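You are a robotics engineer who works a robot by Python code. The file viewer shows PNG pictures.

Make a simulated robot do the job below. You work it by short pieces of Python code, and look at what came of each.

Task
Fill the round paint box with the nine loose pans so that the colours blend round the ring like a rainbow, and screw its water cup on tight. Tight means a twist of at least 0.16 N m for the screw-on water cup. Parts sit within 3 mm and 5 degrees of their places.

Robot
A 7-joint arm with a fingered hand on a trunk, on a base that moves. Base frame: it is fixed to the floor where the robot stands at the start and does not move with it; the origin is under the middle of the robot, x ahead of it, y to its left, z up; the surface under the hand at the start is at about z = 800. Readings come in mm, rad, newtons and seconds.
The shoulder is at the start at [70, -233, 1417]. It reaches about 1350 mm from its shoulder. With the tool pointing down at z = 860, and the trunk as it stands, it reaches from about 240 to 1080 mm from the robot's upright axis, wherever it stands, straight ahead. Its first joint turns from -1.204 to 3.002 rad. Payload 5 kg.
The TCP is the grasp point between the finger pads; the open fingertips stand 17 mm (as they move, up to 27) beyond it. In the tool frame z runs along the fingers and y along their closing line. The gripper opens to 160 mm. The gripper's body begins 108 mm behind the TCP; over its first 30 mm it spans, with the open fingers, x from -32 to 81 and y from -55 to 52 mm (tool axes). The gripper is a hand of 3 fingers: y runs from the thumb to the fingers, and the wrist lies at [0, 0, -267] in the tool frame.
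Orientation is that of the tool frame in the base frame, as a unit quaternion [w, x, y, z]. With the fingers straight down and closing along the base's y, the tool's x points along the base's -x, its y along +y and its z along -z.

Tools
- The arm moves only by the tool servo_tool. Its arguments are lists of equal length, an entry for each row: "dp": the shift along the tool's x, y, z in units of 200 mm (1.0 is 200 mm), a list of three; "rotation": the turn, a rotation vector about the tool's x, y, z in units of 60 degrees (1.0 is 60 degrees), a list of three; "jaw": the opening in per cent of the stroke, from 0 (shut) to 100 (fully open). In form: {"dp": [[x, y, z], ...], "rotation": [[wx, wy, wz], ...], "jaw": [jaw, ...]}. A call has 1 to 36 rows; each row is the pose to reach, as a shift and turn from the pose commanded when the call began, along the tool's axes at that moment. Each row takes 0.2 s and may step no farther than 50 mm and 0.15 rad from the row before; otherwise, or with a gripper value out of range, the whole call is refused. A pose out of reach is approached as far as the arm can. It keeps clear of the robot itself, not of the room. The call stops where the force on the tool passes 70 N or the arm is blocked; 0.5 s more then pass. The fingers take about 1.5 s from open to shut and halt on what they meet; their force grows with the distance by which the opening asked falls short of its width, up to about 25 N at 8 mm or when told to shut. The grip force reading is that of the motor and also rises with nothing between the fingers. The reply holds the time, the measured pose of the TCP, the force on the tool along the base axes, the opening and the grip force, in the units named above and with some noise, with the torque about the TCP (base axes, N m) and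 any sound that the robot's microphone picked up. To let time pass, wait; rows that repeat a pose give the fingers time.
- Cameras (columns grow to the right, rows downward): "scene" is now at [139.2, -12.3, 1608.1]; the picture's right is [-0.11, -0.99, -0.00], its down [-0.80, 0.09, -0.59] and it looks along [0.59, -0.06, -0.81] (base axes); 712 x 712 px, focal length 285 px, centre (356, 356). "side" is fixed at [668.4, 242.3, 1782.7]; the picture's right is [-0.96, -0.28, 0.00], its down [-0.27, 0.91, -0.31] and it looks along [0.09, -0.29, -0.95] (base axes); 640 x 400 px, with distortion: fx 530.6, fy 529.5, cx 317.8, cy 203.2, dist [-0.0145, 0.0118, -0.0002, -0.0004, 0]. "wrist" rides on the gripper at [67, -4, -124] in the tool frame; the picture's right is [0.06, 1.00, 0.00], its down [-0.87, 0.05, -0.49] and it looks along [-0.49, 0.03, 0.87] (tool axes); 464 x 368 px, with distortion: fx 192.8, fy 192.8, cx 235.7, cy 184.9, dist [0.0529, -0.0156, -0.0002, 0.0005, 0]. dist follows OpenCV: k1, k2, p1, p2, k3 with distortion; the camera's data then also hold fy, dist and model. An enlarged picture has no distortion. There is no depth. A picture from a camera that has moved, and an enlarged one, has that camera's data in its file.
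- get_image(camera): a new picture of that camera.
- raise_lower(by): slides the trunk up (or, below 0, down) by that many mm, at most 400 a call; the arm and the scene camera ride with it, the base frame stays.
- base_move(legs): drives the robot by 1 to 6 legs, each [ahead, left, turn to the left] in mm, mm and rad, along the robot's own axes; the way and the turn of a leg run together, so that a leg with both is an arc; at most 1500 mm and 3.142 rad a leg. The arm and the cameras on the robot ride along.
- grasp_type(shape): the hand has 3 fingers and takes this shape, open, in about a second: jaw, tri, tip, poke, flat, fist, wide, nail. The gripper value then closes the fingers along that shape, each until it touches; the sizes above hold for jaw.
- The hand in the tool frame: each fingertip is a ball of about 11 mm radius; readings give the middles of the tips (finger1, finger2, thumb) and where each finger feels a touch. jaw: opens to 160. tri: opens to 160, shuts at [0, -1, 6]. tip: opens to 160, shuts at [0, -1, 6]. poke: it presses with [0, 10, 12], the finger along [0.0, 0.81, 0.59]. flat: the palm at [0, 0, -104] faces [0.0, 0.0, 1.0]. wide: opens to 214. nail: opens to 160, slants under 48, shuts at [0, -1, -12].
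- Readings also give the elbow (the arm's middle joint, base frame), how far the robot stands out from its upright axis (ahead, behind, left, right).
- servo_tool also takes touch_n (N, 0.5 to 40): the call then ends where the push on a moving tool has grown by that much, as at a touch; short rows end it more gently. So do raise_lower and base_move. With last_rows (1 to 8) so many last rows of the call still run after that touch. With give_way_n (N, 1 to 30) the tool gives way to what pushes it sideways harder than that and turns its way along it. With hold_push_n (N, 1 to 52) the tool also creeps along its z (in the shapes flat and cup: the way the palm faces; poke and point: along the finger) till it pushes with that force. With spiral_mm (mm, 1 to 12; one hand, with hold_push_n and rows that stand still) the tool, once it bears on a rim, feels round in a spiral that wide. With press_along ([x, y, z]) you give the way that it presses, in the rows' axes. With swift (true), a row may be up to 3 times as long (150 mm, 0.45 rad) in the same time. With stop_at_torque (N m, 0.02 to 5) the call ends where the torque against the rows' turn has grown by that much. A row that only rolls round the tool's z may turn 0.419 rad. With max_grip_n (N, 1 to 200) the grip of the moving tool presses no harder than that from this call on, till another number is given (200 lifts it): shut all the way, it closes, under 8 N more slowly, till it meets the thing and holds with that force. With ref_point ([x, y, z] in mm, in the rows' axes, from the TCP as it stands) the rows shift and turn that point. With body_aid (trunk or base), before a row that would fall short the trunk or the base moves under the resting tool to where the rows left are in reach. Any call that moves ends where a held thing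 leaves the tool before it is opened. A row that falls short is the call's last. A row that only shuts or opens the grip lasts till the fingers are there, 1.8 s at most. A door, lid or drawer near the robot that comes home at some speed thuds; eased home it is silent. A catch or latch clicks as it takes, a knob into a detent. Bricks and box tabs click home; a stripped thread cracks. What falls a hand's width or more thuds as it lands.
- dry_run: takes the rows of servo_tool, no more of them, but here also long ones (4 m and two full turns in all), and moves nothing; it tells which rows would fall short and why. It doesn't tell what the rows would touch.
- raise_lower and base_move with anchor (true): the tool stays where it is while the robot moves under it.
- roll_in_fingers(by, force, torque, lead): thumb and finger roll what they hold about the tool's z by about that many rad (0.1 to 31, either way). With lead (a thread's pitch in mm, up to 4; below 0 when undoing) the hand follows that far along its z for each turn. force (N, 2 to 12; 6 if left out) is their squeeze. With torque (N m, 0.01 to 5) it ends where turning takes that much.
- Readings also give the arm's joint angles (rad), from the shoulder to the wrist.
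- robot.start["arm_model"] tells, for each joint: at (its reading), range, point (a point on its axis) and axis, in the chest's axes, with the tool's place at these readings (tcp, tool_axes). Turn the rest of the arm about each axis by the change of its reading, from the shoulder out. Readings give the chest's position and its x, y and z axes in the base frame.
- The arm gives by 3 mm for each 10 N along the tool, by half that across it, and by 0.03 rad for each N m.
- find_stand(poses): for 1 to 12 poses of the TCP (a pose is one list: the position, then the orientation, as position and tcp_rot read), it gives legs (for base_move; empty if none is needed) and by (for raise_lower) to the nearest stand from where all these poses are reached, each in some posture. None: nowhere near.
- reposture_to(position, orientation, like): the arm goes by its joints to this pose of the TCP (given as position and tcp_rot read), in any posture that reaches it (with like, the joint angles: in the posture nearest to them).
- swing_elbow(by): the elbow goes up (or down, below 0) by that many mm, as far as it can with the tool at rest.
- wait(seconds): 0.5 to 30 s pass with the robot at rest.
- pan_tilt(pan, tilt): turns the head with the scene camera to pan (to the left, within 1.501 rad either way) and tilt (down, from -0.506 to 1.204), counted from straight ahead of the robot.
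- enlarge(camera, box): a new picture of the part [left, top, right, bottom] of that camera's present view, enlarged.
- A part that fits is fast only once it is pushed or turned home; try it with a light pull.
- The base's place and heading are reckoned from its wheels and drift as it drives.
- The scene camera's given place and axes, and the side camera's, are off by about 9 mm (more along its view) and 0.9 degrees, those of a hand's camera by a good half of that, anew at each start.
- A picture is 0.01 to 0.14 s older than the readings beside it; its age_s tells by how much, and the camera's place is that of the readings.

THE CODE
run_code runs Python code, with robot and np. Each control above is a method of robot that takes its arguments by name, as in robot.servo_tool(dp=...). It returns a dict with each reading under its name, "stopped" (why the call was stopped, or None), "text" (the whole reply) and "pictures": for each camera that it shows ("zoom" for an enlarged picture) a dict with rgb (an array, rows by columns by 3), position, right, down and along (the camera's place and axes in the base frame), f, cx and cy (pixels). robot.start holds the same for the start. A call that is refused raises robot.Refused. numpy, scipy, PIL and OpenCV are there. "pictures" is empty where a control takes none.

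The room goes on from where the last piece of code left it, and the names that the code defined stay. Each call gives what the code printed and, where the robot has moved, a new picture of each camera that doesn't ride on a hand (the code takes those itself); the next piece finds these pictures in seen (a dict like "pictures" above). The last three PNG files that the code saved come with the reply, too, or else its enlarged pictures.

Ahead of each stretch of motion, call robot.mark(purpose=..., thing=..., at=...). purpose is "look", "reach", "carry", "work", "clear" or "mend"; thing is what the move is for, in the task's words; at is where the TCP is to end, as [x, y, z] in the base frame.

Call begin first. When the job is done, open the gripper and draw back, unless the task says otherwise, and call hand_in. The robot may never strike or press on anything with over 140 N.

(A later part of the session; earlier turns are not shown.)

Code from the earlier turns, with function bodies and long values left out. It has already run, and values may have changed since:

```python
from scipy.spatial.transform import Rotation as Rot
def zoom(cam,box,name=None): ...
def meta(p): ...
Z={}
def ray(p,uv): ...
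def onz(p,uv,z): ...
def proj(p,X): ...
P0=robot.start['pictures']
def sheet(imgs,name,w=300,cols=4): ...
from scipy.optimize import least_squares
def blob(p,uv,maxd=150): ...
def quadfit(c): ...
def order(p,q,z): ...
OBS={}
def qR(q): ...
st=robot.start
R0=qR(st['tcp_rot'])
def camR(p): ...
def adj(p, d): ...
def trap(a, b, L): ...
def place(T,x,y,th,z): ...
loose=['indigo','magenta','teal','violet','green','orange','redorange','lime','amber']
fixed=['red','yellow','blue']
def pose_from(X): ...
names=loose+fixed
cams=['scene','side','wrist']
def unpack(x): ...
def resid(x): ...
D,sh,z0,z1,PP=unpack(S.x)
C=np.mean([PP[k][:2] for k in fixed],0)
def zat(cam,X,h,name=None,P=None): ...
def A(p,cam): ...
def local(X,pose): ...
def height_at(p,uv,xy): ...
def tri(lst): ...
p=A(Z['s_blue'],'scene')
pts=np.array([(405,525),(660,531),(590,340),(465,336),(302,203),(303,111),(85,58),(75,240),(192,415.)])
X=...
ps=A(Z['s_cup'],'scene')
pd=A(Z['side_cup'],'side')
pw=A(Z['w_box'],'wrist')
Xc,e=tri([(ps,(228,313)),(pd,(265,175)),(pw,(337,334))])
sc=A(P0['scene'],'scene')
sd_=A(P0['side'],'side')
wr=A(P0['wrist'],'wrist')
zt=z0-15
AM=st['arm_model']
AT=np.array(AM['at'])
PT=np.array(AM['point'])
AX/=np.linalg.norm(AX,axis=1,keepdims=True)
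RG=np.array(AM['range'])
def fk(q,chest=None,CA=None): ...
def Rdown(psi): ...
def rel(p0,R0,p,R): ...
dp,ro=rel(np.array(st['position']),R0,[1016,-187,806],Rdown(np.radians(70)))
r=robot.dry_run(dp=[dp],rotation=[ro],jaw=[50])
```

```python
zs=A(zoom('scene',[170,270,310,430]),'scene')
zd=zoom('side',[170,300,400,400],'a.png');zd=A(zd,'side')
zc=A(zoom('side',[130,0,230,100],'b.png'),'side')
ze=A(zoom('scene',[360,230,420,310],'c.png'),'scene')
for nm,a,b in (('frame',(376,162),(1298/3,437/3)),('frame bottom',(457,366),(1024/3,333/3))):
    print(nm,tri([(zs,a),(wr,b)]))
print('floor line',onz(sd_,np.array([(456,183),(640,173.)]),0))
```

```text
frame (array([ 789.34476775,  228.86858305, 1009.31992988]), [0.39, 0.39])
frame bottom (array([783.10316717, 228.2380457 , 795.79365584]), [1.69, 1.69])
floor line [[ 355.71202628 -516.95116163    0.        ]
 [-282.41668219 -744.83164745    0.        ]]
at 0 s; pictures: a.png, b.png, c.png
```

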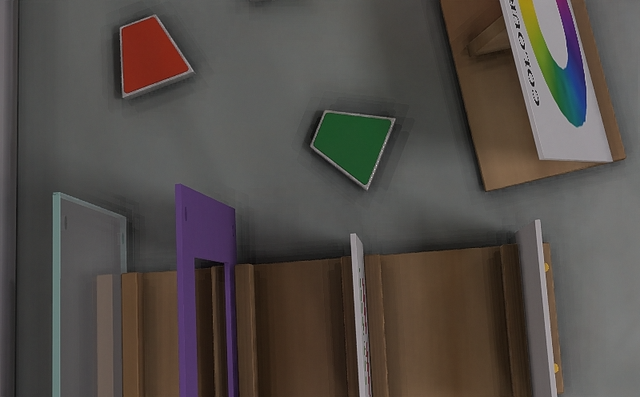

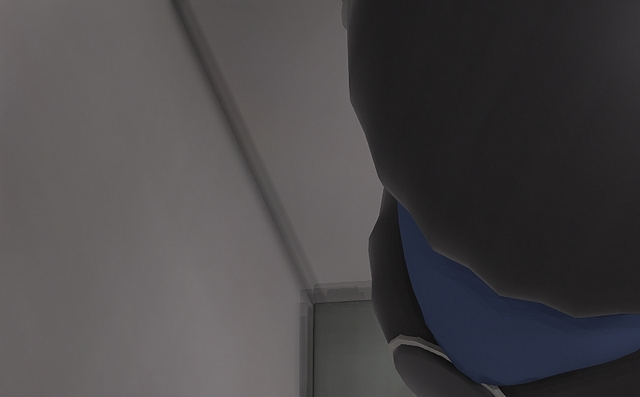

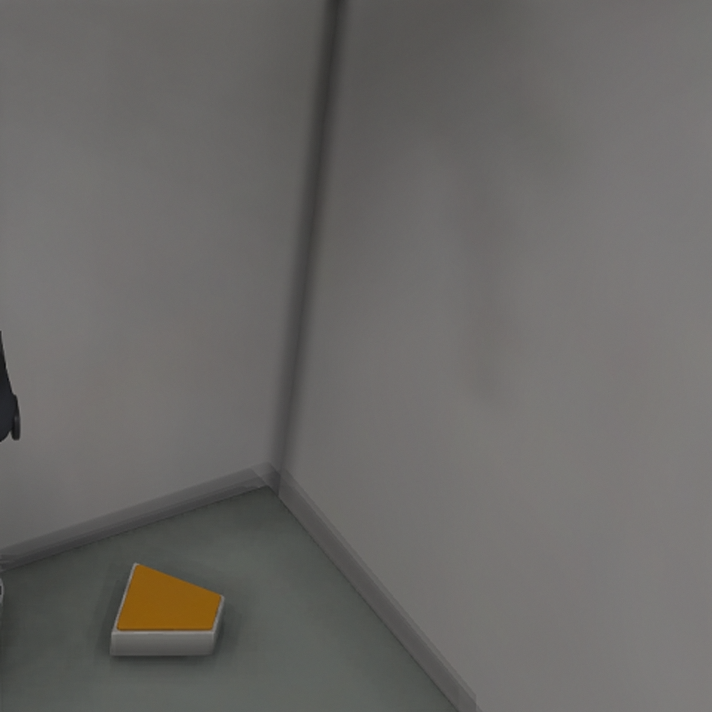

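```python
def vline(lst):
    M=[];b=[]
    for p,uv in lst:
        d=ray(p,uv)[:2];n=np.array([-d[1],d[0]]);n/=np.linalg.norm(n);M.append(n);b.append(n@p['position'][:2])
    M=np.array(M);b=np.array(b);x=np.linalg.lstsq(M,b,rcond=None)[0];return x,(M@x-b).round(1)
cor,e=vline([(ze,(337,5)),(ze,(300,300)),(zc,(180,5)),(zc,(270,210)),(sc,(414,10))]);print(cor,e)
zt=z0-16.4
tc=onz(zc,(313,304),zt);print('table corner',tc,onz(ze,(268,486),zt))
be=onz(zd,(17,390),zt);print(be); dd=be-tc; ang=np.arctan2(dd[1],dd[0])-np.pi/2;print(np.degrees(ang))
NB=np.array([np.cos(ang),np.sin(ang)]);NR=np.array([np.sin(ang),-np.cos(ang)])
WB,WR=NB@cor,NR@cor
print('walls',WB,WR,'table',NB@tc[:2],NR@tc[:2])
for k in names: print(k,round(WB-NB@PP[k][:2]),round(WR-NR@PP[k][:2]))
print('cup',WB-NB@Xc[:2],WR-NR@Xc[:2],'box',WB-NB@C,WR-NR@C)
for nm,a,b in (('glass',(353,105),(53,192)),('frame',(376,162),(176,184)),('cherry',(394,330),(352,234)),('ice',(438,447),(537,220)),('card',(481,410),(539,159))):
    print(nm,tri([(zs,a),(zd,b)]))
Z['hand']=zoom('scene',[220,120,400,300],'a.png')
Z['hand2']=zoom('side',[150,60,390,260],'b.png')
```

```text
[1119.73414519 -256.72306101] [ 0.6 -0.1  0.7 -0.7 -0.5]
table corner [1114.01736204 -249.4463769   787.04206647] [1113.46729872 -250.22995737  787.04206647]
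[882.2324798  371.31191691 787.04206647]
20.47512443312672
walls 959.1920837829111 632.1881305172203 table 956.3818523470667 623.3714224873308
indigo 450 96
magenta 465 316
teal 490 414
violet 465 509
green 223 533
orange 189 415
redorange 92 465
lime 94 308
amber 73 102
red 300 105
yellow 187 174
blue 303 238
cup 54.95150277747848 207.08619294186298 box 263.335340964553 171.94696205049797
glass (array([ 850.28597842,  251.08770659, 1007.27118299]), [0.7, 0.7])
frame (array([ 790.73669664,  229.23490865, 1008.60612438]), [0.29, 0.29])
cherry (array([698.95564979, 225.71379806, 945.03774863]), [0.35, 0.35])
ice (array([602.65801448, 189.72553805, 945.01127214]), [0.19, 0.19])
card (array([611.56396939, 159.59547454, 967.54327477]), [0.11, 0.11])
at 0 s; pictures: a.png, b.png
```

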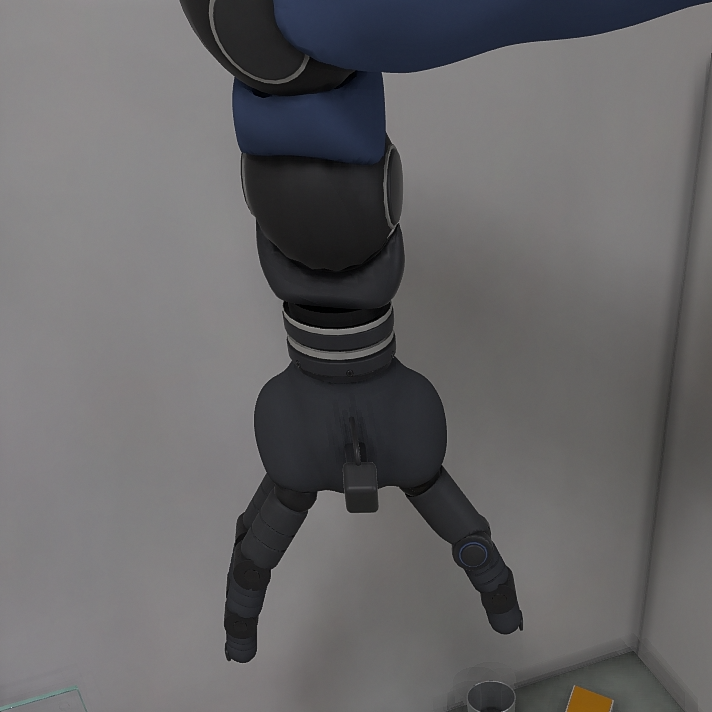

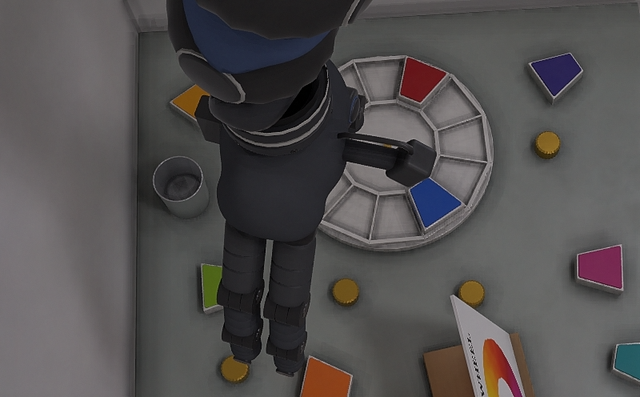

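```python
CA0=np.array(st['chest axes']).T; CH0=np.array(st['chest position'])
def jac(q,ch,CA):
    p,R,pts,axs=fk(q,ch,CA)
    J=np.zeros((6,7));J[:3]=np.cross(axs,p-pts).T/300;J[3:]=axs.T
    return p,R,pts,J
def ik(q,pt,Rt,ch=CH0,CA=CA0,n=60,lim=True):
    q=np.array(q,float)
    for i in range(n):
        p,R,pts,J=jac(q,ch,CA)
        e=np.r_[(pt-p)/300,Rot.from_matrix(Rt@R.T).as_rotvec()]
        if np.linalg.norm(e)<1e-4: break
        if np.linalg.norm(e)>0.1: e*=0.1/np.linalg.norm(e)
        q+=J.T@np.linalg.solve(J@J.T+1e-4*np.eye(6),e)
    return q,pts,np.linalg.norm(e)
def manifold(q,pt,Rt,ch=CH0,CA=CA0):
    q0,pts,e=ik(q,pt,Rt,ch,CA); out=[]
    for sg in (1,-1):
        q=q0.copy();prev=None;l=[]
        for i in range(60):
            p,R,pts,J=jac(q,ch,CA);n=np.linalg.svd(J)[2][-1]
            if prev is None: n=n*sg*np.sign(n[0])
            elif n@prev<0:n=-n
            prev=n
            l.append((q.copy(),pts.copy()))
            q,_,e=ik(q+0.12*n,pt,Rt,ch,CA)
            if np.any(q[:6]<RG[:6,0]) or np.any(q[:6]>RG[:6,1]): break
        out=out+l[1:] if sg==-1 else l[::-1]
    return q0,out
def deadzone(q,psi): return (np.degrees(psi+q[6])-180+180)%360-180
for nm,pt in (('box',[*C,815]),('indigo',[*PP['indigo'][:2],805]),('amber',[*PP['amber'][:2],805])):
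    q0,out=manifold(AT,np.array(pt),Rdown(np.pi/2))
    print(nm,q0.round(2))
    for q,pts in out[::2]: print('  ',q.round(2),pts[3].round(),'wall',round(WR-NR@pts[3,:2]),'dead',round(deadzone(q,np.pi/2)))
```

```text
box [ 1.61  0.47 -2.19  1.51 -0.97  0.07  1.05]
   [ 1.78  0.31 -2.56  1.55 -0.65  0.22  1.24] [ 607. -386. 1497.] wall 58 dead -19
   [ 1.72  0.38 -2.42  1.53 -0.78  0.16  1.16] [ 600. -420. 1466.] wall 29 dead -24
   [ 1.64  0.44 -2.27  1.51 -0.91  0.1   1.08] [ 591. -448. 1431.] wall 5 dead -28
   [ 1.56  0.49 -2.11  1.5  -1.03  0.03  1.01] [ 581. -471. 1394.] wall -12 dead -32
   [ 1.47  0.53 -1.95  1.48 -1.14 -0.04  0.95] [ 569. -487. 1355.] wall -23 dead -35
   [ 1.38  0.55 -1.78  1.46 -1.24 -0.13  0.9 ] [ 557. -498. 1316.] wall -29 dead -38
   [ 1.28  0.56 -1.61  1.44 -1.34 -0.21  0.86] [ 545. -502. 1276.] wall -29 dead -41
   [ 1.19  0.56 -1.44  1.42 -1.44 -0.3   0.82] [ 532. -501. 1237.] wall -23 dead -43
indigo [ 1.64  0.8  -2.26  1.85 -0.94 -0.12  1.  ]
   [ 1.77  0.69 -2.5   1.87 -0.76 -0.06  1.07] [ 515. -574. 1476.] wall -86 dead -28
   [ 1.68  0.77 -2.34  1.86 -0.88 -0.1   1.02] [ 495. -603. 1439.] wall -106 dead -31
   [ 1.58  0.82 -2.18  1.85 -0.99 -0.15  0.98] [ 476. -624. 1401.] wall -119 dead -34
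   [ 1.47  0.87 -2.01  1.84 -1.09 -0.19  0.94] [ 457. -639. 1363.] wall -126 dead -36
   [ 1.36  0.89 -1.83  1.83 -1.19 -0.24  0.91] [ 440. -648. 1327.] wall -129 dead -38
   [ 1.23  0.91 -1.65  1.82 -1.28 -0.28  0.88] [ 424. -653. 1290.] wall -128 dead -40
   [ 1.11  0.91 -1.48  1.81 -1.37 -0.33  0.85] [ 409. -653. 1254.] wall -122 dead -41
   [ 0.99  0.89 -1.3   1.8  -1.46 -0.39  0.83] [ 395. -648. 1218.] wall -113 dead -42
amber [ 1.48  0.14 -2.3   0.68 -0.99  0.49  0.72]
   [ 1.56  0.1  -2.56  0.78 -0.74  0.63  0.97] [ 631. -270. 1379.] wall 159 dead -35
   [ 1.52  0.12 -2.43  0.73 -0.87  0.56  0.84] [ 629. -277. 1362.] wall 153 dead -42
   [ 1.48  0.14 -2.3   0.68 -0.99  0.49  0.72] [ 627. -281. 1344.] wall 149 dead -49
   [ 1.44  0.14 -2.15  0.62 -1.09  0.39  0.61] [ 624. -283. 1326.] wall 149 dead -55
   [ 1.4   0.15 -2.    0.56 -1.18  0.28  0.51] [ 621. -282. 1309.] wall 151 dead -61
   [ 1.37  0.15 -1.85  0.5  -1.24  0.16  0.41] [ 618. -280. 1293.] wall 154 dead -66
   [ 1.33  0.14 -1.69  0.45 -1.29  0.03  0.33] [ 615. -276. 1281.] wall 158 dead -71
   [ 1.3   0.14 -1.52  0.41 -1.33 -0.11  0.25] [ 613. -273. 1270.] wall 162 dead -76
   [ 1.27  0.13 -1.36  0.37 -1.35 -0.26  0.18] [ 610. -272. 1261.] wall 164 dead -80
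   [ 1.25  0.13 -1.19  0.35 -1.37 -0.42  0.11] [ 608. -273. 1252.] wall 164 dead -83
   [ 1.22  0.13 -1.02  0.34 -1.37 -0.57  0.05] [ 604. -275. 1243.] wall 163 dead -87
   [ 1.19  0.13 -0.85  0.35 -1.37 -0.73 -0.  ] [ 600. -278. 1231.] wall 162 dead -90
   [ 1.15  0.13 -0.68  0.37 -1.36 -0.89 -0.06] [ 595. -281. 1217.] wall 161 dead -93
   [ 1.12  0.12 -0.52  0.39 -1.34 -1.04 -0.12] [ 588. -282. 1200.] wall 163 dead -97
   [ 1.07  0.11 -0.36  0.43 -1.31 -1.19 -0.19] [ 580. -280. 1181.] wall 167 dead -101
   [ 1.03  0.09 -0.21  0.48 -1.27 -1.34 -0.28] [ 570. -274. 1160.] wall 176 dead -106
   [ 0.98  0.06 -0.08  0.55 -1.19 -1.46 -0.39] [ 558. -265. 1137.] wall 189 dead -112
   [ 0.94  0.04  0.01  0.63 -1.08 -1.55 -0.53] [ 545. -254. 1114.] wall 204 dead -120
   [ 0.89  0.01  0.05  0.7  -0.94 -1.61 -0.68] [ 532. -242. 1095.] wall 219 dead -129
   [ 0.86 -0.    0.07  0.77 -0.78 -1.65 -0.83] [ 521. -233. 1079.] wall 231 dead -138
   [ 0.83 -0.02  0.06  0.82 -0.61 -1.67 -0.99] [ 512. -226. 1067.] wall 241 dead -147
   [ 0.81 -0.02  0.04  0.86 -0.43 -1.68 -1.15] [ 505. -221. 1058.] wall 248 dead -156
   [ 0.8  -0.03  0.01  0.88 -0.26 -1.68 -1.3 ] [ 500. -217. 1053.] wall 254 dead -165
   [ 0.79 -0.03 -0.02  0.89 -0.07 -1.69 -1.46] [ 497. -214. 1050.] wall 258 dead -174
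   [ 0.79 -0.04 -0.05  0.89  0.11 -1.68 -1.61] [ 497. -210. 1050.] wall 261 dead 178
   [ 0.8  -0.04 -0.08  0.88  0.29 -1.68 -1.77] [ 500. -207. 1054.] wall 264 dead 169
   [ 0.81 -0.05 -0.11  0.85  0.46 -1.68 -1.92] [ 505. -202. 1060.] wall 267 dead 160
   [ 0.84 -0.06 -0.13  0.81  0.64 -1.66 -2.08] [ 512. -196. 1069.] wall 270 dead 151
   [ 0.86 -0.07 -0.13  0.76  0.81 -1.64 -2.24] [ 520. -187. 1081.] wall 275 dead 142
   [ 0.9  -0.09 -0.11  0.69  0.96 -1.61 -2.39] [ 531. -177. 1098.] wall 281 dead 133
   [ 0.94 -0.12 -0.05  0.61  1.1  -1.54 -2.54] [ 543. -164. 1118.] wall 288 dead 124
   [ 0.98 -0.15  0.05  0.54  1.2  -1.44 -2.67] [ 554. -152. 1141.] wall 296 dead 117
at 0 s; pictures: none, as the robot has not moved
```

```python
def ab2xy(a,b): return NB*(WB-a)+NR*(WR-b)
def stand(a,b,hd,dz):
    xy=ab2xy(a,b);Rz=Rot.from_euler('z',hd).as_matrix()
    ch=np.r_[xy,0]+Rz@(CH0-np.array([-1.7,1.4,0]))+[0,0,dz]
    return ch,Rz@CA0
slotang={'lime':51.7,'green':81.7,'teal':111.7,'indigo':171.7,'violet':201.7,'magenta':231.7,'redorange':291.7,'orange':321.7,'amber':351.7}
T={k:np.r_[PP[k][:2],805] for k in ('indigo','amber','violet','redorange')}
T['cup']=np.r_[Xc[:2],830]
for k in ('redorange','orange','magenta'):
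    t=np.radians(slotang[k]);T['s'+k]=np.r_[C+76.8*np.array([np.cos(t),np.sin(t)]),820]
print('now',WB-NB@[-1.7,1.4],WR-NR@[-1.7,1.4])
for a,b,hd,dz in [(870,900,20,0),(870,900,20,-100),(870,950,20,-120),(870,900,0,-120),(870,850,20,-80),(870,950,35,-100)]:
    ch,CA=stand(a,b,np.radians(hd),dz);print('stand',a,b,hd,dz,ab2xy(a,b).round())
    qb,_,_=ik(AT,np.r_[C,900],Rdown(np.pi/2),ch,CA)
    for k,pt in T.items():
        q,pts,e=ik(qb,pt,Rdown(np.pi/2),ch,CA)
        if e>1e-3: print('   ',k,'unreachable');continue
        q0,out=manifold(qb,pt,Rdown(np.pi/2),ch,CA)
        w=[WR-NR@p[3,:2] for _,p in out];dzs=[deadzone(x,np.pi/2) for x,_ in out]
        print('   ',k.ljust(11),q.round(2),'elbow z',round(pts[3,2]),'wall',round(WR-NR@pts[3,:2]),'min',round(min(w)),'dead',round(deadzone(q,np.pi/2)),round(min(dzs)),round(max(dzs)))
```

```text
now 960.294963878117 634.0943454829571
stand 870 900 20 0 [-10. 282.]
    indigo      [ 1.86  1.65 -2.4   1.69 -1.03 -0.08  0.37] elbow z 1385 wall 103 min 102 dead -69 -70 -28
    amber       [ 1.54  0.89 -2.34  0.88 -0.89  0.46  0.51] elbow z 1378 wall 243 min 234 dead -61 -99 -55
    violet      [ 1.63  1.15 -2.41  2.3  -0.92 -0.47  1.32] elbow z 1403 wall 160 min 139 dead -14 -18 -14
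    redorange   [ 1.61  0.8  -2.22  1.52 -0.95  0.06  1.08] elbow z 1411 wall 280 min 252 dead -28 -42 -20
    cup         [ 1.62  0.89 -2.3   1.1  -0.95  0.32  0.66] elbow z 1410 wall 244 min 226 dead -52 -75 -45
    sredorange  [ 1.74  1.27 -2.38  1.4  -0.94  0.15  0.5 ] elbow z 1422 wall 134 min 126 dead -61 -77 -58
    sorange     [ 1.71  1.2  -2.37  1.34 -0.93  0.19  0.53] elbow z 1422 wall 148 min 138 dead -59 -77 -56
    smagenta    [ 1.8   1.41 -2.39  1.6  -0.98  0.02  0.54] elbow z 1417 wall 114 min 111 dead -59 -71 -59
stand 870 900 20 -100 [-10. 282.]
    indigo      [ 2.07  1.77 -2.29  1.76 -1.37 -0.14  0.36] elbow z 1255 wall 109 min 104 dead -70 -71 -26
    amber       [ 1.7   0.95 -2.32  0.98 -1.05  0.41  0.46] elbow z 1337 wall 220 min 208 dead -64 -82 -59
    violet      [ 1.84  1.23 -2.38  2.44 -1.12 -0.35  1.44] elbow z 1347 wall 143 min 130 dead -7 -8 -7
    redorange   [ 1.75  0.85 -2.21  1.62 -1.07  0.1   1.11] elbow z 1366 wall 261 min 236 dead -27 -35 -20
    cup         [ 1.77  0.94 -2.28  1.19 -1.09  0.31  0.63] elbow z 1362 wall 225 min 208 dead -54 -66 -48
    sredorange  [ 1.94  1.35 -2.35  1.47 -1.16  0.12  0.47] elbow z 1346 wall 121 min 117 dead -63 -70 -62
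    sorange     [ 1.9   1.27 -2.34  1.42 -1.13  0.16  0.5 ] elbow z 1353 wall 134 min 127 dead -62 -70 -59
    smagenta    [ 2.01  1.49 -2.35  1.67 -1.23 -0.    0.52] elbow z 1323 wall 106 min 106 dead -60 -64 -60
stand 870 950 20 -120 [-28. 329.]
    indigo      [ 2.13  1.78 -2.27  1.65 -1.43 -0.12  0.25] elbow z 1230 wall 160 min 154 dead -76 -76 -23
    amber       [ 1.69  0.93 -2.34  0.83 -1.08  0.49  0.35] elbow z 1313 wall 277 min 271 dead -70 -90 -65
    violet      [ 1.95  1.37 -2.4   2.41 -1.2  -0.29  1.3 ] elbow z 1321 wall 168 min 163 dead -15 -16 -15
    redorange   [ 1.79  0.9  -2.22  1.59 -1.09  0.13  1.02] elbow z 1355 wall 291 min 268 dead -31 -39 -25
    cup         [ 1.78  0.95 -2.29  1.09 -1.12  0.36  0.53] elbow z 1345 wall 273 min 258 dead -60 -72 -53
    sredorange  [ 1.96  1.35 -2.36  1.36 -1.19  0.16  0.36] elbow z 1329 wall 171 min 167 dead -69 -76 -67
    sorange     [ 1.92  1.27 -2.35  1.31 -1.16  0.21  0.39] elbow z 1337 wall 184 min 177 dead -68 -76 -65
    smagenta    [ 2.05  1.51 -2.35  1.57 -1.28  0.03  0.41] elbow z 1303 wall 155 min 155 dead -67 -70 -66
stand 870 900 0 -120 [-10. 282.]
    indigo      [ 1.92  1.16 -2.36  1.7  -1.09  0.08  0.51] elbow z 1359 wall 98 min 93 dead -61 -67 -58
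    amber       [ 1.6   0.39 -2.35  0.63 -1.08  0.62  0.39] elbow z 1288 wall 293 min 293 dead -68 -97 -58
    violet      [ 1.77  0.77 -2.21  2.31 -1.1  -0.21  1.45] elbow z 1361 wall 163 min 140 dead -7 -9 -5
    redorange   [ 1.7   0.38 -2.12  1.39 -1.1   0.2   1.03] elbow z 1346 wall 304 min 280 dead -31 -40 -17
    cup         [ 1.68  0.41 -2.26  0.9  -1.11  0.47  0.57] elbow z 1333 wall 287 min 274 dead -58 -74 -46
    sredorange  [ 1.8   0.82 -2.29  1.33 -1.06  0.28  0.53] elbow z 1365 wall 149 min 132 dead -60 -71 -54
    sorange     [ 1.78  0.75 -2.28  1.26 -1.06  0.31  0.54] elbow z 1361 wall 167 min 149 dead -59 -71 -53
    smagenta    [ 1.86  0.94 -2.3   1.57 -1.07  0.17  0.61] elbow z 1372 wall 124 min 110 dead -55 -64 -51
stand 870 850 20 -80 [  7. 235.]
    indigo      [ 2.01  1.75 -2.31  1.85 -1.3  -0.16  0.46] elbow z 1284 wall 57 min 53 dead -63 -65 -27
    amber       [ 1.7   0.96 -2.31  1.09 -1.02  0.34  0.56] elbow z 1356 wall 169 min 154 dead -58 -76 -51
    violet      [ 1.74  1.08 -2.35  2.44 -1.07 -0.41  1.58] elbow z 1359 wall 130 min 106 dead 0 0 1
    redorange   [ 1.71  0.79 -2.19  1.63 -1.05  0.07  1.18] elbow z 1375 wall 236 min 208 dead -22 -31 -16
    cup         [ 1.75  0.92 -2.27  1.27 -1.06  0.26  0.72] elbow z 1377 wall 182 min 163 dead -49 -61 -43
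    sredorange  [ 1.9   1.34 -2.34  1.57 -1.12  0.08  0.57] elbow z 1363 wall 73 min 68 dead -57 -65 -56
    sorange     [ 1.87  1.26 -2.34  1.51 -1.09  0.12  0.59] elbow z 1370 wall 87 min 79 dead -56 -64 -54
    smagenta    [ 1.96  1.47 -2.35  1.76 -1.18 -0.03  0.62] elbow z 1345 wall 58 min 57 dead -54 -59 -54
stand 870 950 35 -100 [-28. 329.]
    indigo      [ 2.08  2.17 -1.99  1.61 -1.59 -0.28  0.11] elbow z 1164 wall 212 min 212 dead -84 -84 -84
    amber       [ 1.82  1.31 -2.45  0.95 -1.06  0.41  0.33] elbow z 1332 wall 266 min 257 dead -71 -89 -69
    violet      [ 2.11  1.94 -2.41  2.45 -1.5  -0.38  1.18] elbow z 1201 wall 190 min 180 dead -22 -22 -19
    redorange   [ 1.93  1.26 -2.39  1.69 -1.09  0.05  1.01] elbow z 1360 wall 279 min 261 dead -32 -39 -31
    cup         [ 1.93  1.33 -2.4   1.19 -1.15  0.25  0.49] elbow z 1346 wall 259 min 249 dead -62 -72 -61
    sredorange  [ 2.13  1.8  -2.24  1.35 -1.43 -0.09  0.19] elbow z 1244 wall 187 min 184 dead -79 -80 -8
    sorange     [ 2.12  1.72 -2.31  1.31 -1.37 -0.02  0.23] elbow z 1268 wall 191 min 190 dead -77 -79 -6
    smagenta    [ 2.12  1.96 -2.13  1.55 -1.53 -0.2   0.26] elbow z 1204 wall 190 min 190 dead -75 -75 -75
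at 0 s; pictures: none, as the robot has not moved
```

```python
for a,b,hd,dz in [(870,1000,20,0),(870,1000,20,-60),(870,1050,20,-60),(870,1050,20,-120),(850,1000,10,-60),(850,1050,10,-100),(850,1000,30,-30),(850,1050,30,-60),(850,1100,20,-120),(850,880,10,0)]:
    ch,CA=stand(a,b,np.radians(hd),dz);print('stand',a,b,hd,dz,ab2xy(a,b).round())
    qb,_,_=ik(AT,np.r_[C,900],Rdown(np.pi/2),ch,CA)
    for k in ('indigo','amber','violet','sredorange'):
        pt=T[k]
        q,pts,e=ik(qb,pt,Rdown(np.pi/2),ch,CA)
        if e>1e-3: print('   ',k,'unreachable');continue
        q0,out=manifold(qb,pt,Rdown(np.pi/2),ch,CA)
        w=[WR-NR@p[3,:2] for _,p in out];dzs=[deadzone(x,np.pi/2) for x,_ in out]
        print('   ',k.ljust(11),q.round(2),'elbow z',round(pts[3,2]),'wall',round(WR-NR@pts[3,:2]),'min',round(min(w)),'dead',round(deadzone(q,np.pi/2)),round(min(dzs)),round(max(dzs)))
```

```text
stand 870 1000 20 0 [-45. 376.]
    indigo      [ 1.87  1.62 -2.43  1.45 -1.01  0.05  0.21] elbow z 1389 wall 203 min 202 dead -78 -78 -31
    amber       [ 1.38  0.77 -2.43  0.43 -0.86  0.78  0.37] elbow z 1310 wall 386 min 378 dead -69 -80 -61
    violet      [ 1.73  1.37 -2.46  2.21 -0.93 -0.39  1.05] elbow z 1410 wall 218 min 213 dead -30 -35 -30
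    sredorange  [ 1.69  1.24 -2.4   1.15 -0.91  0.31  0.35] elbow z 1414 wall 240 min 232 dead -70 -93 -68
stand 870 1000 20 -60 [-45. 376.]
    indigo      [ 2.02  1.7  -2.36  1.49 -1.22 -0.03  0.16] elbow z 1313 wall 205 min 202 dead -81 -83 -27
    amber       [ 1.51  0.83 -2.4   0.54 -0.97  0.69  0.3 ] elbow z 1305 wall 363 min 360 dead -73 -93 -66
    violet      [ 1.87  1.44 -2.45  2.29 -1.09 -0.34  1.1 ] elbow z 1359 wall 211 min 208 dead -27 -29 -27
    sredorange  [ 1.82  1.29 -2.39  1.2  -1.04  0.27  0.31] elbow z 1375 wall 231 min 225 dead -72 -87 -71
stand 870 1050 20 -60 [-63. 423.]
    indigo      [ 2.01  1.66 -2.39  1.36 -1.19  0.04  0.07] elbow z 1322 wall 253 min 252 dead -86 -87 -27
    amber       [ 1.34  0.72 -2.64  0.19 -0.79  1.07  0.4 ] elbow z 1227 wall 453 min 453 dead -67 -67 -67
    violet      [ 1.93  1.54 -2.46  2.22 -1.13 -0.3   0.96] elbow z 1344 wall 254 min 254 dead -35 -37 -35
    sredorange  [ 1.77  1.25 -2.4   1.05 -1.02  0.36  0.23] elbow z 1369 wall 288 min 282 dead -77 -96 -75
stand 870 1050 20 -120 [-63. 423.]
    indigo      [ 2.14  1.72 -2.31  1.38 -1.39 -0.05  0.04] elbow z 1246 wall 255 min 252 dead -88 -89 -21
    amber       [ 1.46  0.75 -2.6   0.25 -0.98  1.    0.22] elbow z 1217 wall 444 min 444 dead -77 -77 -77
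    violet      [ 2.07  1.61 -2.41  2.29 -1.32 -0.24  1.01] elbow z 1275 wall 252 min 252 dead -32 -32 -22
    sredorange  [ 1.89  1.29 -2.39  1.08 -1.15  0.31  0.17] elbow z 1329 wall 282 min 276 dead -80 -91 -79
stand 850 1000 10 -60 [-26. 383.]
    indigo      [ 1.93  1.42 -2.43  1.51 -1.07  0.08  0.26] elbow z 1367 wall 193 min 193 dead -75 -84 -74
    amber       [ 1.48  0.59 -2.45  0.42 -0.98  0.77  0.29] elbow z 1282 wall 382 min 373 dead -73 -83 -66
    violet      [ 1.78  1.19 -2.38  2.27 -1.03 -0.31  1.14] elbow z 1380 wall 211 min 203 dead -25 -28 -24
    sredorange  [ 1.75  1.06 -2.37  1.18 -1.    0.31  0.35] elbow z 1384 wall 232 min 223 dead -70 -86 -66
stand 850 1050 10 -100 [-44. 430.]
    indigo      [ 2.    1.42 -2.44  1.4  -1.14  0.13  0.16] elbow z 1336 wall 243 min 243 dead -81 -89 -80
    amber       [ 1.4   0.52 -2.75  0.15 -0.8   1.14  0.42] elbow z 1199 wall 454 min 454 dead -66 -66 -66
    violet      [ 1.91  1.3  -2.39  2.25 -1.13 -0.22  1.04] elbow z 1350 wall 249 min 246 dead -31 -33 -30
    sredorange  [ 1.78  1.05 -2.38  1.06 -1.05  0.39  0.24] elbow z 1354 wall 285 min 276 dead -76 -92 -72
stand 850 1000 30 -30 [-26. 383.]
    indigo      [ 1.98  2.01 -2.2   1.48 -1.3  -0.14  0.03] elbow z 1283 wall 236 min 219 dead -88 -91 -27
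    amber       [ 1.57  1.13 -2.45  0.76 -0.87  0.59  0.38] elbow z 1357 wall 332 min 329 dead -68 -176 180
    violet      [ 1.99  1.84 -2.54  2.31 -1.21 -0.45  0.97] elbow z 1307 wall 224 min 219 dead -35 -35 -21
    sredorange  [ 1.95  1.59 -2.45  1.24 -1.1   0.15  0.21] elbow z 1365 wall 230 min 230 dead -78 -78 -18
stand 850 1050 30 -60 [-44. 430.]
    indigo      [ 2.04  2.   -2.15  1.35 -1.39 -0.15 -0.08] elbow z 1248 wall 285 min 269 dead -95 -96 -25
    amber       [ 1.5   1.09 -2.46  0.55 -0.91  0.74  0.27] elbow z 1308 wall 398 min 396 dead -74 -94 -71
    violet      [ 2.05  1.99 -2.39  2.27 -1.4  -0.38  0.85] elbow z 1239 wall 286 min 268 dead -41 -41 -25
    sredorange  [ 1.98  1.57 -2.45  1.1  -1.15  0.2   0.1 ] elbow z 1340 wall 282 min 282 dead -84 -95 -84
stand 850 1100 20 -120 [-61. 476.]
    indigo      [ 2.15  1.71 -2.32  1.25 -1.38 -0.01 -0.08] elbow z 1249 wall 305 min 302 dead -95 -97 -22
    amber       [ 1.41  0.78 -2.79  0.19 -0.67  1.18  0.48] elbow z 1198 wall 477 min 477 dead -62 -62 -62
    violet      [ 2.12  1.75 -2.38  2.24 -1.42 -0.24  0.86] elbow z 1235 wall 308 min 303 dead -41 -41 -27
    sredorange  [ 1.85  1.27 -2.4   0.95 -1.14  0.38  0.07] elbow z 1323 wall 334 min 329 dead -86 -100 -84
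stand 850 880 10 0 [ 16. 270.]
    indigo      [ 1.79  1.39 -2.42  1.73 -0.94 -0.05  0.48] elbow z 1417 wall 74 min 74 dead -63 -73 -62
    amber       [ 1.53  0.68 -2.31  0.86 -0.92  0.44  0.52] elbow z 1373 wall 228 min 220 dead -60 -98 -51
    violet      [ 1.57  0.91 -2.33  2.28 -0.95 -0.46  1.4 ] elbow z 1393 wall 151 min 128 dead -10 -13 -8
    sredorange  [ 1.69  1.05 -2.34  1.42 -0.92  0.15  0.57] elbow z 1428 wall 114 min 103 dead -58 -74 -54
at 0 s; pictures: none, as the robot has not moved
```

```python
p0=np.array(st['position'])
def dry(poses,p0,R0):
    L=[rel(p0,R0,p,R) for p,R in poses]
    return robot.dry_run(dp=[l[0] for l in L],rotation=[l[1] for l in L],jaw=[50]*len(L))['text']
pt=np.r_[C,820]
angs=[90,40,0]+list(range(-10,-95,-5))
print(angs);print(dry([(pt,Rdown(np.radians(a))) for a in angs],p0,R0))
angs=[90,150,210,260]+list(range(280,365,5))
print(angs);print(dry([(pt,Rdown(np.radians(a))) for a in angs],p0,R0))
```

```text
[90, 40, 0, -10, -15, -20, -25, -30, -35, -40, -45, -50, -55, -60, -65, -70, -75, -80, -85, -90]
would fall short: row 10, 11, 12, 13, 14, 15, 16, 17, 18, 19, 20 (row 10: joint 5, 7 at its end (1 is at the shoulder); short by 1.0 mm and 0.07 rad; another posture of the arm reaches the last pose; with body_aid the robot looks for a place from which the rows are in reach)
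fingertips at the last pose, as now bent (base frame): [[826.0, -276.0, 814.0], [796.0, -276.0, 814.0], [811.0, -94.0, 816.0]]
[90, 150, 210, 260, 280, 285, 290, 295, 300, 305, 310, 315, 320, 325, 330, 335, 340, 345, 350, 355, 360]
would fall short: row 5, 6, 7, 8, 9, 10, 11, 12, 13 (row 5: joint 5, 7 at its end (1 is at the shoulder); short by 2.0 mm and 0.768 rad; another posture of the arm reaches the last pose; with body_aid the robot looks for a place from which the rows are in reach)
fingertips at the last pose, as now bent (base frame): [[901.0, -171.0, 814.0], [901.0, -201.0, 814.0], [719.0, -186.0, 816.0]]
at 0 s; pictures: scene, side
```

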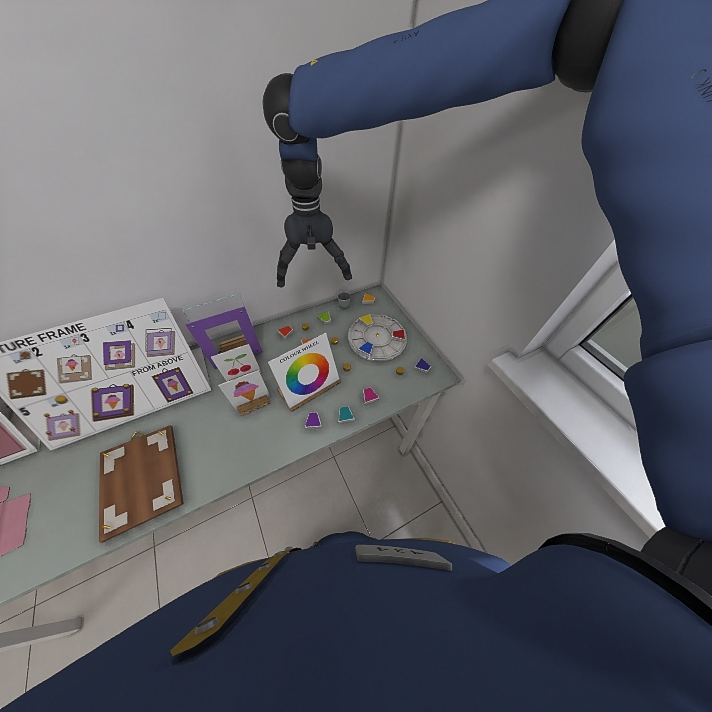

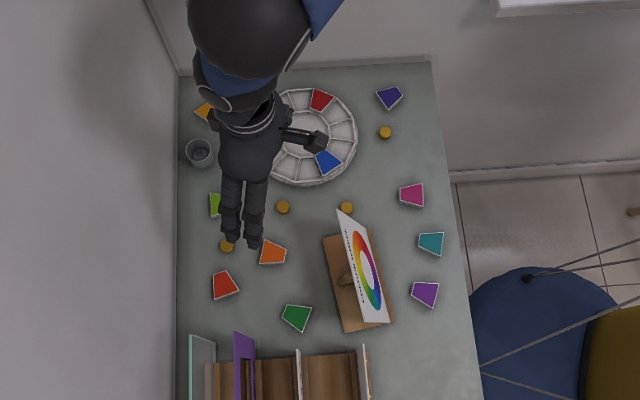

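```python
for a,b,hd,dz in [(865,1000,25,0),(860,990,25,0)]:
    ch,CA=stand(a,b,np.radians(hd),dz);print('stand',a,b,hd,dz,ab2xy(a,b).round())
    qb,_,_=ik(AT,p0,Rdown(np.pi/2),ch,CA);print(qb.round(2))
    for k in T:
        pt=T[k]
        q,pts,e=ik(qb,pt,Rdown(np.pi/2),ch,CA)
        if e>1e-3: print('   ',k,'unreachable');continue
        q0,out=manifold(qb,pt,Rdown(np.pi/2),ch,CA)
        w=[WR-NR@p[3,:2] for _,p in out];dzs=[deadzone(x,np.pi/2) for x,_ in out]
        print('   ',k.ljust(11),q.round(2),'elbow z',round(pts[3,2]),'wall',round(WR-NR@pts[3,:2]),'min',round(min(w)),'dead',round(deadzone(q,np.pi/2)),round(min(dzs)),round(max(dzs)))
robot.mark(purpose='look',thing='floor to the left, before driving',at=[802,13,1097])
r=robot.pan_tilt(pan=1.3,tilt=1.1);print(r['text'])
```

```text
stand 865 1000 25 0 [-40. 378.]
[ 2.2   1.39 -2.22  1.76 -1.52  0.1   0.78]
    indigo      [ 2.08  1.83 -2.45  1.44 -1.17 -0.07  0.09] elbow z 1333 wall 217 min 209 dead -85 -92 -29
    amber       [ 1.42  0.94 -2.38  0.57 -0.86  0.68  0.36] elbow z 1336 wall 362 min 361 dead -69 -92 -62
    violet      [ 1.84  1.52 -2.57  2.24 -0.95 -0.41  1.01] elbow z 1399 wall 218 min 216 dead -32 -36 -32
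    redorange   [ 1.65  1.   -2.3   1.49 -0.92  0.09  0.94] elbow z 1419 wall 340 min 315 dead -36 -52 -31
    cup         [ 1.59  1.01 -2.34  0.93 -0.93  0.43  0.5 ] elbow z 1397 wall 337 min 326 dead -62 -91 -56
    sredorange  [ 1.77  1.37 -2.47  1.19 -0.92  0.28  0.33] elbow z 1415 wall 238 min 232 dead -71 -93 -70
    sorange     [ 1.71  1.3  -2.44  1.14 -0.9   0.32  0.36] elbow z 1413 wall 252 min 244 dead -69 -93 -67
    smagenta    [ 1.92  1.55 -2.49  1.4  -1.01  0.1   0.32] elbow z 1402 wall 216 min 215 dead -72 -85 -72
stand 860 990 25 0 [-32. 370.]
[ 2.2   1.39 -2.22  1.79 -1.52  0.1   0.8 ]
    indigo      [ 2.08  1.85 -2.44  1.47 -1.18 -0.1   0.1 ] elbow z 1328 wall 209 min 199 dead -84 -91 -31
    amber       [ 1.45  0.97 -2.37  0.65 -0.86  0.62  0.38] elbow z 1349 wall 341 min 341 dead -68 -103 -62
    violet      [ 1.82  1.51 -2.57  2.26 -0.94 -0.43  1.03] elbow z 1400 wall 209 min 206 dead -31 -35 -31
    redorange   [ 1.65  1.   -2.3   1.51 -0.92  0.08  0.95] elbow z 1419 wall 330 min 305 dead -35 -50 -30
    cup         [ 1.6   1.03 -2.34  0.98 -0.93  0.4   0.51] elbow z 1401 wall 322 min 309 dead -61 -88 -55
    sredorange  [ 1.79  1.39 -2.47  1.23 -0.93  0.25  0.34] elbow z 1415 wall 225 min 220 dead -71 -91 -69
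    sorange     [ 1.73  1.32 -2.44  1.17 -0.91  0.29  0.38] elbow z 1415 wall 239 min 231 dead -68 -91 -67
    smagenta    [ 1.94  1.56 -2.49  1.43 -1.02  0.08  0.33] elbow z 1399 wall 205 min 205 dead -71 -84 -71
clock: 1.9
position: [802.1, 13.2, 1097.0]
tcp_rot: [-0.001, 0.0, 1.0, 0.001]
force: [-0.5, 0.3, 0.2]
torque: [0.0, -0.05, 0.02]
gripper_width: 159.6
grip_force: 0.0
shape: jaw
fingertips: [[14.3, 89.8, 7.3], [-15.4, 89.7, 7.0], [-0.1, -91.9, 5.3]]
joint angles: [1.892, 0.267, -1.974, 1.609, -1.244, 0.295, 1.328]
elbow: [596.8, -346.9, 1578.9]
trunk travel left (down, up): [-807.0, 133.0]
robot x, y, heading: [-1.7, 1.4, -0.0]
stands out: [856.0, 280.0, 280.0, 441.0]
chest position: [8.4, -3.3, 1416.5]
chest axes: [[1.0, 0.0, -0.0053], [0.0, 1.0, 0.0023], [0.0053, -0.0023, 1.0]]
head pan, tilt: [1.299, 1.098]
at 2 s; pictures: scene, side
```

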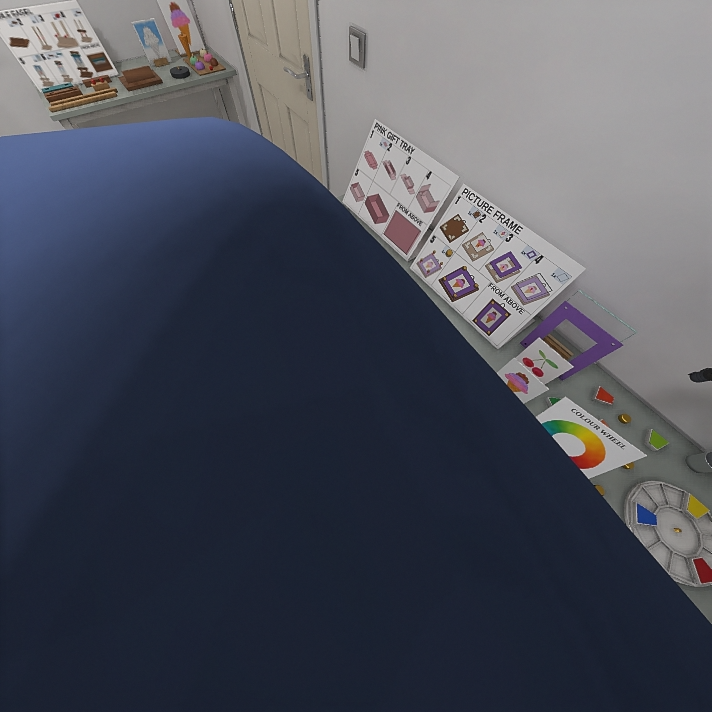

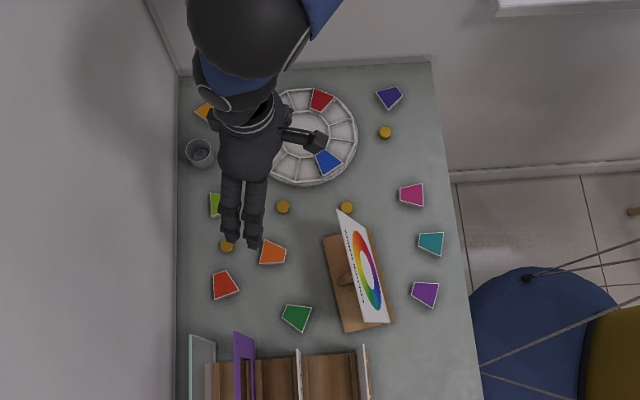

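```python
ch,CA=stand(862,995,np.radians(24),0)
q0,out=manifold(AT,p0,Rdown(np.pi/2),ch,CA)
print([q.round(2) for q,_ in out][:6])
tgt=ab2xy(862,995);th=np.radians(24);d=tgt-np.array([-1.7,1.4])
V=np.array([[np.sin(th),-(1-np.cos(th))],[1-np.cos(th),np.sin(th)]])/th
leg=np.linalg.solve(V,d);print(tgt,leg)
robot.mark(purpose='reach',thing='stand by the paint box with the elbow clear of the wall',at=[802,13,1097])
r=robot.base_move(legs=[[float(leg[0]),float(leg[1]),float(th)]],anchor=True);print(r['text'])
r=robot.pan_tilt(pan=-0.75,tilt=0.85);print(r['text'])
```

```text
[array([ 2.19,  1.36, -2.23,  1.77, -1.5 ,  0.11,  0.79])]
[-35.85994844 373.88877743] [ 44.35485977 374.18083105]
clock: 10.0
position: [801.8, 4.7, 1096.6]
tcp_rot: [-0.001, 0.0, 1.0, -0.001]
force: [-0.2, 0.1, 1.3]
torque: [0.04, -0.01, -0.01]
gripper_width: 159.7
grip_force: 0.0
shape: jaw
fingertips: [[15.4, 89.8, 6.4], [-15.3, 90.2, 5.8], [-0.1, -91.9, 5.3]]
joint angles: [2.278, 1.34, -2.328, 1.798, -1.478, 0.124, 0.82]
elbow: [468.9, -257.9, 1495.7]
trunk travel left (down, up): [-807.0, 133.0]
robot x, y, heading: [-34.2, 365.7, 0.412]
stands out: [683.0, 280.0, 280.0, 870.0]
chest position: [-24.0, 360.1, 1417.0]
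chest axes: [[0.9146, 0.4043, -0.003], [-0.4043, 0.9146, 0.0065], [0.0054, -0.0048, 1.0]]
head pan, tilt: [1.299, 1.098]
clock: 12.4
position: [801.8, 5.1, 1097.0]
tcp_rot: [-0.001, 0.0, 1.0, -0.001]
force: [-1.1, 0.1, -0.2]
torque: [0.01, -0.03, 0.01]
gripper_width: 159.7
grip_force: 0.0
shape: jaw
fingertips: [[15.4, 89.8, 6.4], [-15.3, 90.2, 5.8], [-0.1, -91.9, 5.3]]
joint angles: [2.278, 1.34, -2.328, 1.798, -1.478, 0.124, 0.82]
elbow: [468.9, -257.9, 1495.7]
trunk travel left (down, up): [-807.0, 133.0]
robot x, y, heading: [-34.2, 365.7, 0.412]
stands out: [683.0, 280.0, 280.0, 870.0]
chest position: [-24.2, 360.2, 1417.0]
chest axes: [[0.9146, 0.4043, -0.0029], [-0.4042, 0.9146, 0.0063], [0.0053, -0.0046, 1.0]]
head pan, tilt: [-0.75, 0.848]
at 12 s; pictures: scene, side
```

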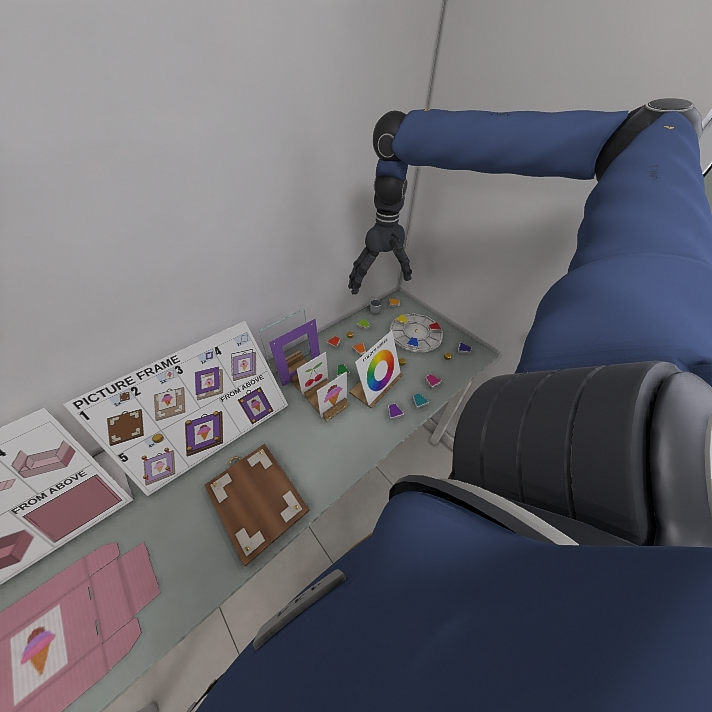

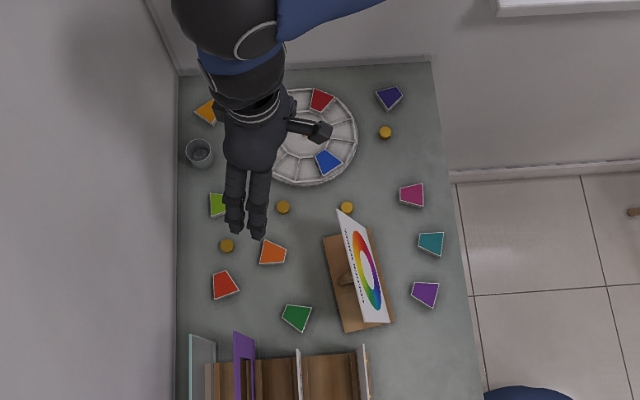

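```python
LAST=r
HUE={}
def nrm(p,q): return np.stack([(q[...,0]-p['cx'])/p['f'],(q[...,1]-p['cy'])/p['f']],-1)
def pincam(p): return dict(position=np.array(p['position']),right=np.array(p['right']),down=np.array(p['down']),along=np.array(p['along']),f=1.,cx=0.,cy=0.)
VIEWS=[]
for cam in cams:
    v=dict(cam=cam,pre=True,obs={},name=cam+'0')
    for (k,c),(p,q) in OBS.items():
        if c==cam: v['obs'][k]=nrm(p,q);v['P']=pincam(p)
    VIEWS.append(v)
SL={'yellow':0,'lime':1,'green':2,'teal':3,'blue':4,'indigo':5,'violet':6,'magenta':7,'red':8,'redorange':9,'orange':10,'amber':11}
E=dict(scene=D['scene'].copy(),side=D['side'].copy(),wrist=D['wrist'].copy(),pre=np.zeros(3),shape=np.array(sh),z=np.array([z0,z1]),box=np.array([C[0],C[1],np.radians(21.67),76.77]))
for k in loose: E[k]=PP[k].copy()
def slotpose(k,E):
    cx,cy,th,R=E['box'];t=th+SL[k]*np.pi/6
    return np.array([cx+R*np.cos(t),cy+R*np.sin(t),t])
def objpts(k,E):
    T=trap(*E['shape'])
    if k in fixed: return place(T,*slotpose(k,E),E['z'][1])
    if k.startswith('in_'): return place(T,*E[k][:3],E[k][3])
    return place(T,*E[k],E['z'][0])
def viewcam(v,E):
    p=adj(v['P'],E[v['cam']])
    if v['name'] in E: p=adj(p,E[v['name']])
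    if v['pre'] or v['cam']=='side':
        dx,dy,dt=E['pre'];Rz=Rot.from_euler('z',dt).as_matrix();c=np.array([800,-100,0.])
        p['position']=Rz@(p['position']-c)+c+[dx,dy,0]
        for a in ('right','down','along'): p[a]=Rz@p[a]
    return p
PRI=dict(scene=np.array([5,5,8,.009,.009,.009]),side=np.array([5,5,8,.009,.009,.009]),wrist=0.55*np.array([5,5,8,.009,.009,.009]),pre=np.array([6,6,0.006]))
SIG=dict(scene=0.0002,side=0.00015,wrist=0.0004)
EXTRA=[]
def solve(views=None,free=None,verbose=True):
    global E
    views=VIEWS if views is None else views
    for v in views:
        if v['cam']!='side' and v['name'] not in E: E[v['name']]=np.zeros(6)
        if v['cam']!='side': PRI[v['name']]=np.array([.35,.35,.35,.0012,.0012,.0012])*(1 if v['cam']=='wrist' else 2)
    keys=list(E.keys()) if free is None else free
    idx={};n=0
    for k in keys: idx[k]=slice(n,n+len(E[k]));n+=len(E[k])
    def un(x):
        e=dict(E)
        for k in keys:e[k]=x[idx[k]]
        return e
    def f(x):
        e=un(x);r=[];cache={}
        for v in views:
            p=viewcam(v,e)
            for k,q in v['obs'].items():
                if k not in cache: cache[k]=objpts(k,e)
                r.append(((proj(p,cache[k])-q)/SIG[v['cam']]).ravel())
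        for k in keys:
            if k in PRI: r.append(e[k]/PRI[k])
        for g in EXTRA: r.append(np.atleast_1d(g(e)))
        r.append((x-x0)*1e-4)
        return np.concatenate(r)
    x0=np.concatenate([E[k] for k in keys])
    S=least_squares(f,x0,x_scale='jac',loss='soft_l1',f_scale=2.0,max_nfev=25)
    E=un(S.x)
    sd=np.sqrt(np.diag(np.linalg.pinv(S.jac.T@S.jac)));SD={k:sd[idx[k]] for k in keys}
    if verbose:
        for k in ('wrist','pre','shape','z','box'):
            if k in keys: print(k,E[k].round(4),'+-',SD[k].round(3))
        for v in views[-3:]:
            p=viewcam(v,E)
            print(v['name'],E.get(v['name'],np.zeros(6)).round(4),{k:round(float(np.sqrt(np.mean(((proj(p,objpts(k,E))-q)/SIG[v['cam']])**2))),1) for k,q in v['obs'].items()})
    return SD
def findquad(cam,full,X,save=None,margin=1.7,minh=None):
    # full: adjusted camera of the plain picture; X: predicted corners
    if np.any((X-full['position'])@full['along']<20): return None
    u=proj(full,X);H,W=full['rgb'].shape[:2]
    un=nrm(dict(cx=0,cy=0,f=1),proj(pincam(full),X))
    if np.abs(un).max()>1.6 or u[:,0].min()<0 or u[:,1].min()<0 or u[:,0].max()>W or u[:,1].max()>H: return None
    c=(u.max(0)+u.min(0))/2;ext=(u.max(0)-u.min(0))/2
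    h=max(ext[1]*margin,ext[0]*margin*H/W,H/14);hw=h*W/H
    h=min(h,H/2);hw=min(hw,W/2)
    l=np.clip(c[0]-hw,0,W-2*hw);t=np.clip(c[1]-h,0,H-2*h)
    p=zoom(cam,[l,t,l+2*hw,t+2*h])
    pred=un*p['f']+[p['cx'],p['cy']]
    size=np.linalg.norm(pred[0]-pred[2])
    cc=blob(p,pred.mean(0),size*0.6)
    if cc is None: return None
    q,res=quadfit(cc)
    if q is None: return None
    best=None
    for qq in (q,q[::-1]):
        for s in range(4):
            w=np.roll(qq,s,0);d=w-pred;e=np.abs(d-d.mean(0)).max()
            if best is None or e<best[0]: best=(e,w)
    ok=res<0.45 and best[0]<0.06*size
    return dict(ok=ok,q=nrm(p,best[1]),res=res,e=best[0]/size,p=p,px=best[1])
def look(cam,keys,name,add=True):
    r=robot.get_image(camera=cam);P=r['pictures'][cam]
    v=dict(cam=cam,pre=False,obs={},name=name,P=pincam(P),full=P,tool=(np.array(LAST['position']),qR(LAST['tcp_rot'])))
    a=viewcam(v,E);full=dict(P);full.update({k:a[k] for k in ('position','right','down','along')})
    v['adj']=full;v['z']={}
    for k in keys:
        o=findquad(cam,full,objpts(k,E))
        if o is None: continue
        if o['ok']: v['obs'][k]=o['q'];v['z'][k]=o
        else: print('  rejected',k,round(o['res'],2),round(o['e'],3))
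    if add: VIEWS.append(v)
    return v
print(meta(seen['side']))
v=look('wrist',names,'w1');v=look('scene',names,'s1')
SD=solve()
for k in loose: print(k,E[k][:2].round(1),np.degrees(E[k][2]).round(1))
```

```text
{'position': array([ 668.4,  242.3, 1782.7]), 'right': array([-0.9603, -0.279 ,  0.    ]), 'down': array([-0.2656,  0.9141, -0.3064]), 'along': array([ 0.0855, -0.2942, -0.9519]), 'f': 530.6, 'cx': 317.8, 'cy': 203.2, 'fy': 529.5, 'dist': array([-0.0145,  0.0118, -0.0002, -0.0004,  0.    ]), 'model': 'radial', 'age_s': 0.025}
  rejected green 2.42 0.085
wrist [-3.8813 -1.0562 -4.3211  0.0037  0.0069  0.0005] +- [2.723 2.374 3.76  0.001 0.002 0.003]
pre [3.4444 4.8541 0.0083] +- [0.673 0.608 0.001]
shape [22.648  45.1093 41.9153] +- [0.131 0.252 0.233]
z [814.2482 826.3588] +- [4.345 4.308]
box [ 812.7577 -179.6522    0.3848   75.273 ] +- [2.853 3.163 0.003 0.418]
wrist0 [ 0.0366 -0.322   0.5572  0.0004  0.0001  0.0001] {'green': 0.9, 'orange': 0.5, 'redorange': 0.5, 'lime': 0.5, 'amber': 0.8, 'red': 0.5, 'blue': 0.7, 'yellow': 0.4}
w1 [-0.0884  0.2999 -0.6121 -0.0002  0.0002 -0.0001] {'green': 0.7, 'orange': 0.4, 'redorange': 0.5, 'lime': 0.6, 'amber': 0.9, 'red': 0.6, 'yellow': 0.6, 'blue': 0.6}
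s1 [-0.227   0.0353 -0.3166  0.      0.0008 -0.0001] {'indigo': 0.9, 'magenta': 0.4, 'teal': 0.3, 'violet': 0.5, 'orange': 0.8, 'redorange': 0.5, 'lime': 0.6, 'amber': 0.9, 'red': 0.7, 'yellow': 0.7, 'blue': 0.8}
indigo [ 668.4 -314.6] 47.4
magenta [ 577.6 -118.2] -165.0
teal [521.  -36.7] -174.9
violet [510.8  58.7] 178.6
green [723.  165.5] 175.0
orange [796.4  68.8] 6.6
redorange [867.  148.7] 127.3
lime [920.9   3.8] 23.1
amber [1011.8 -177.4] 70.4
at 12 s; pictures: 083_zoom.png, 084_zoom.png, 085_zoom.png
```

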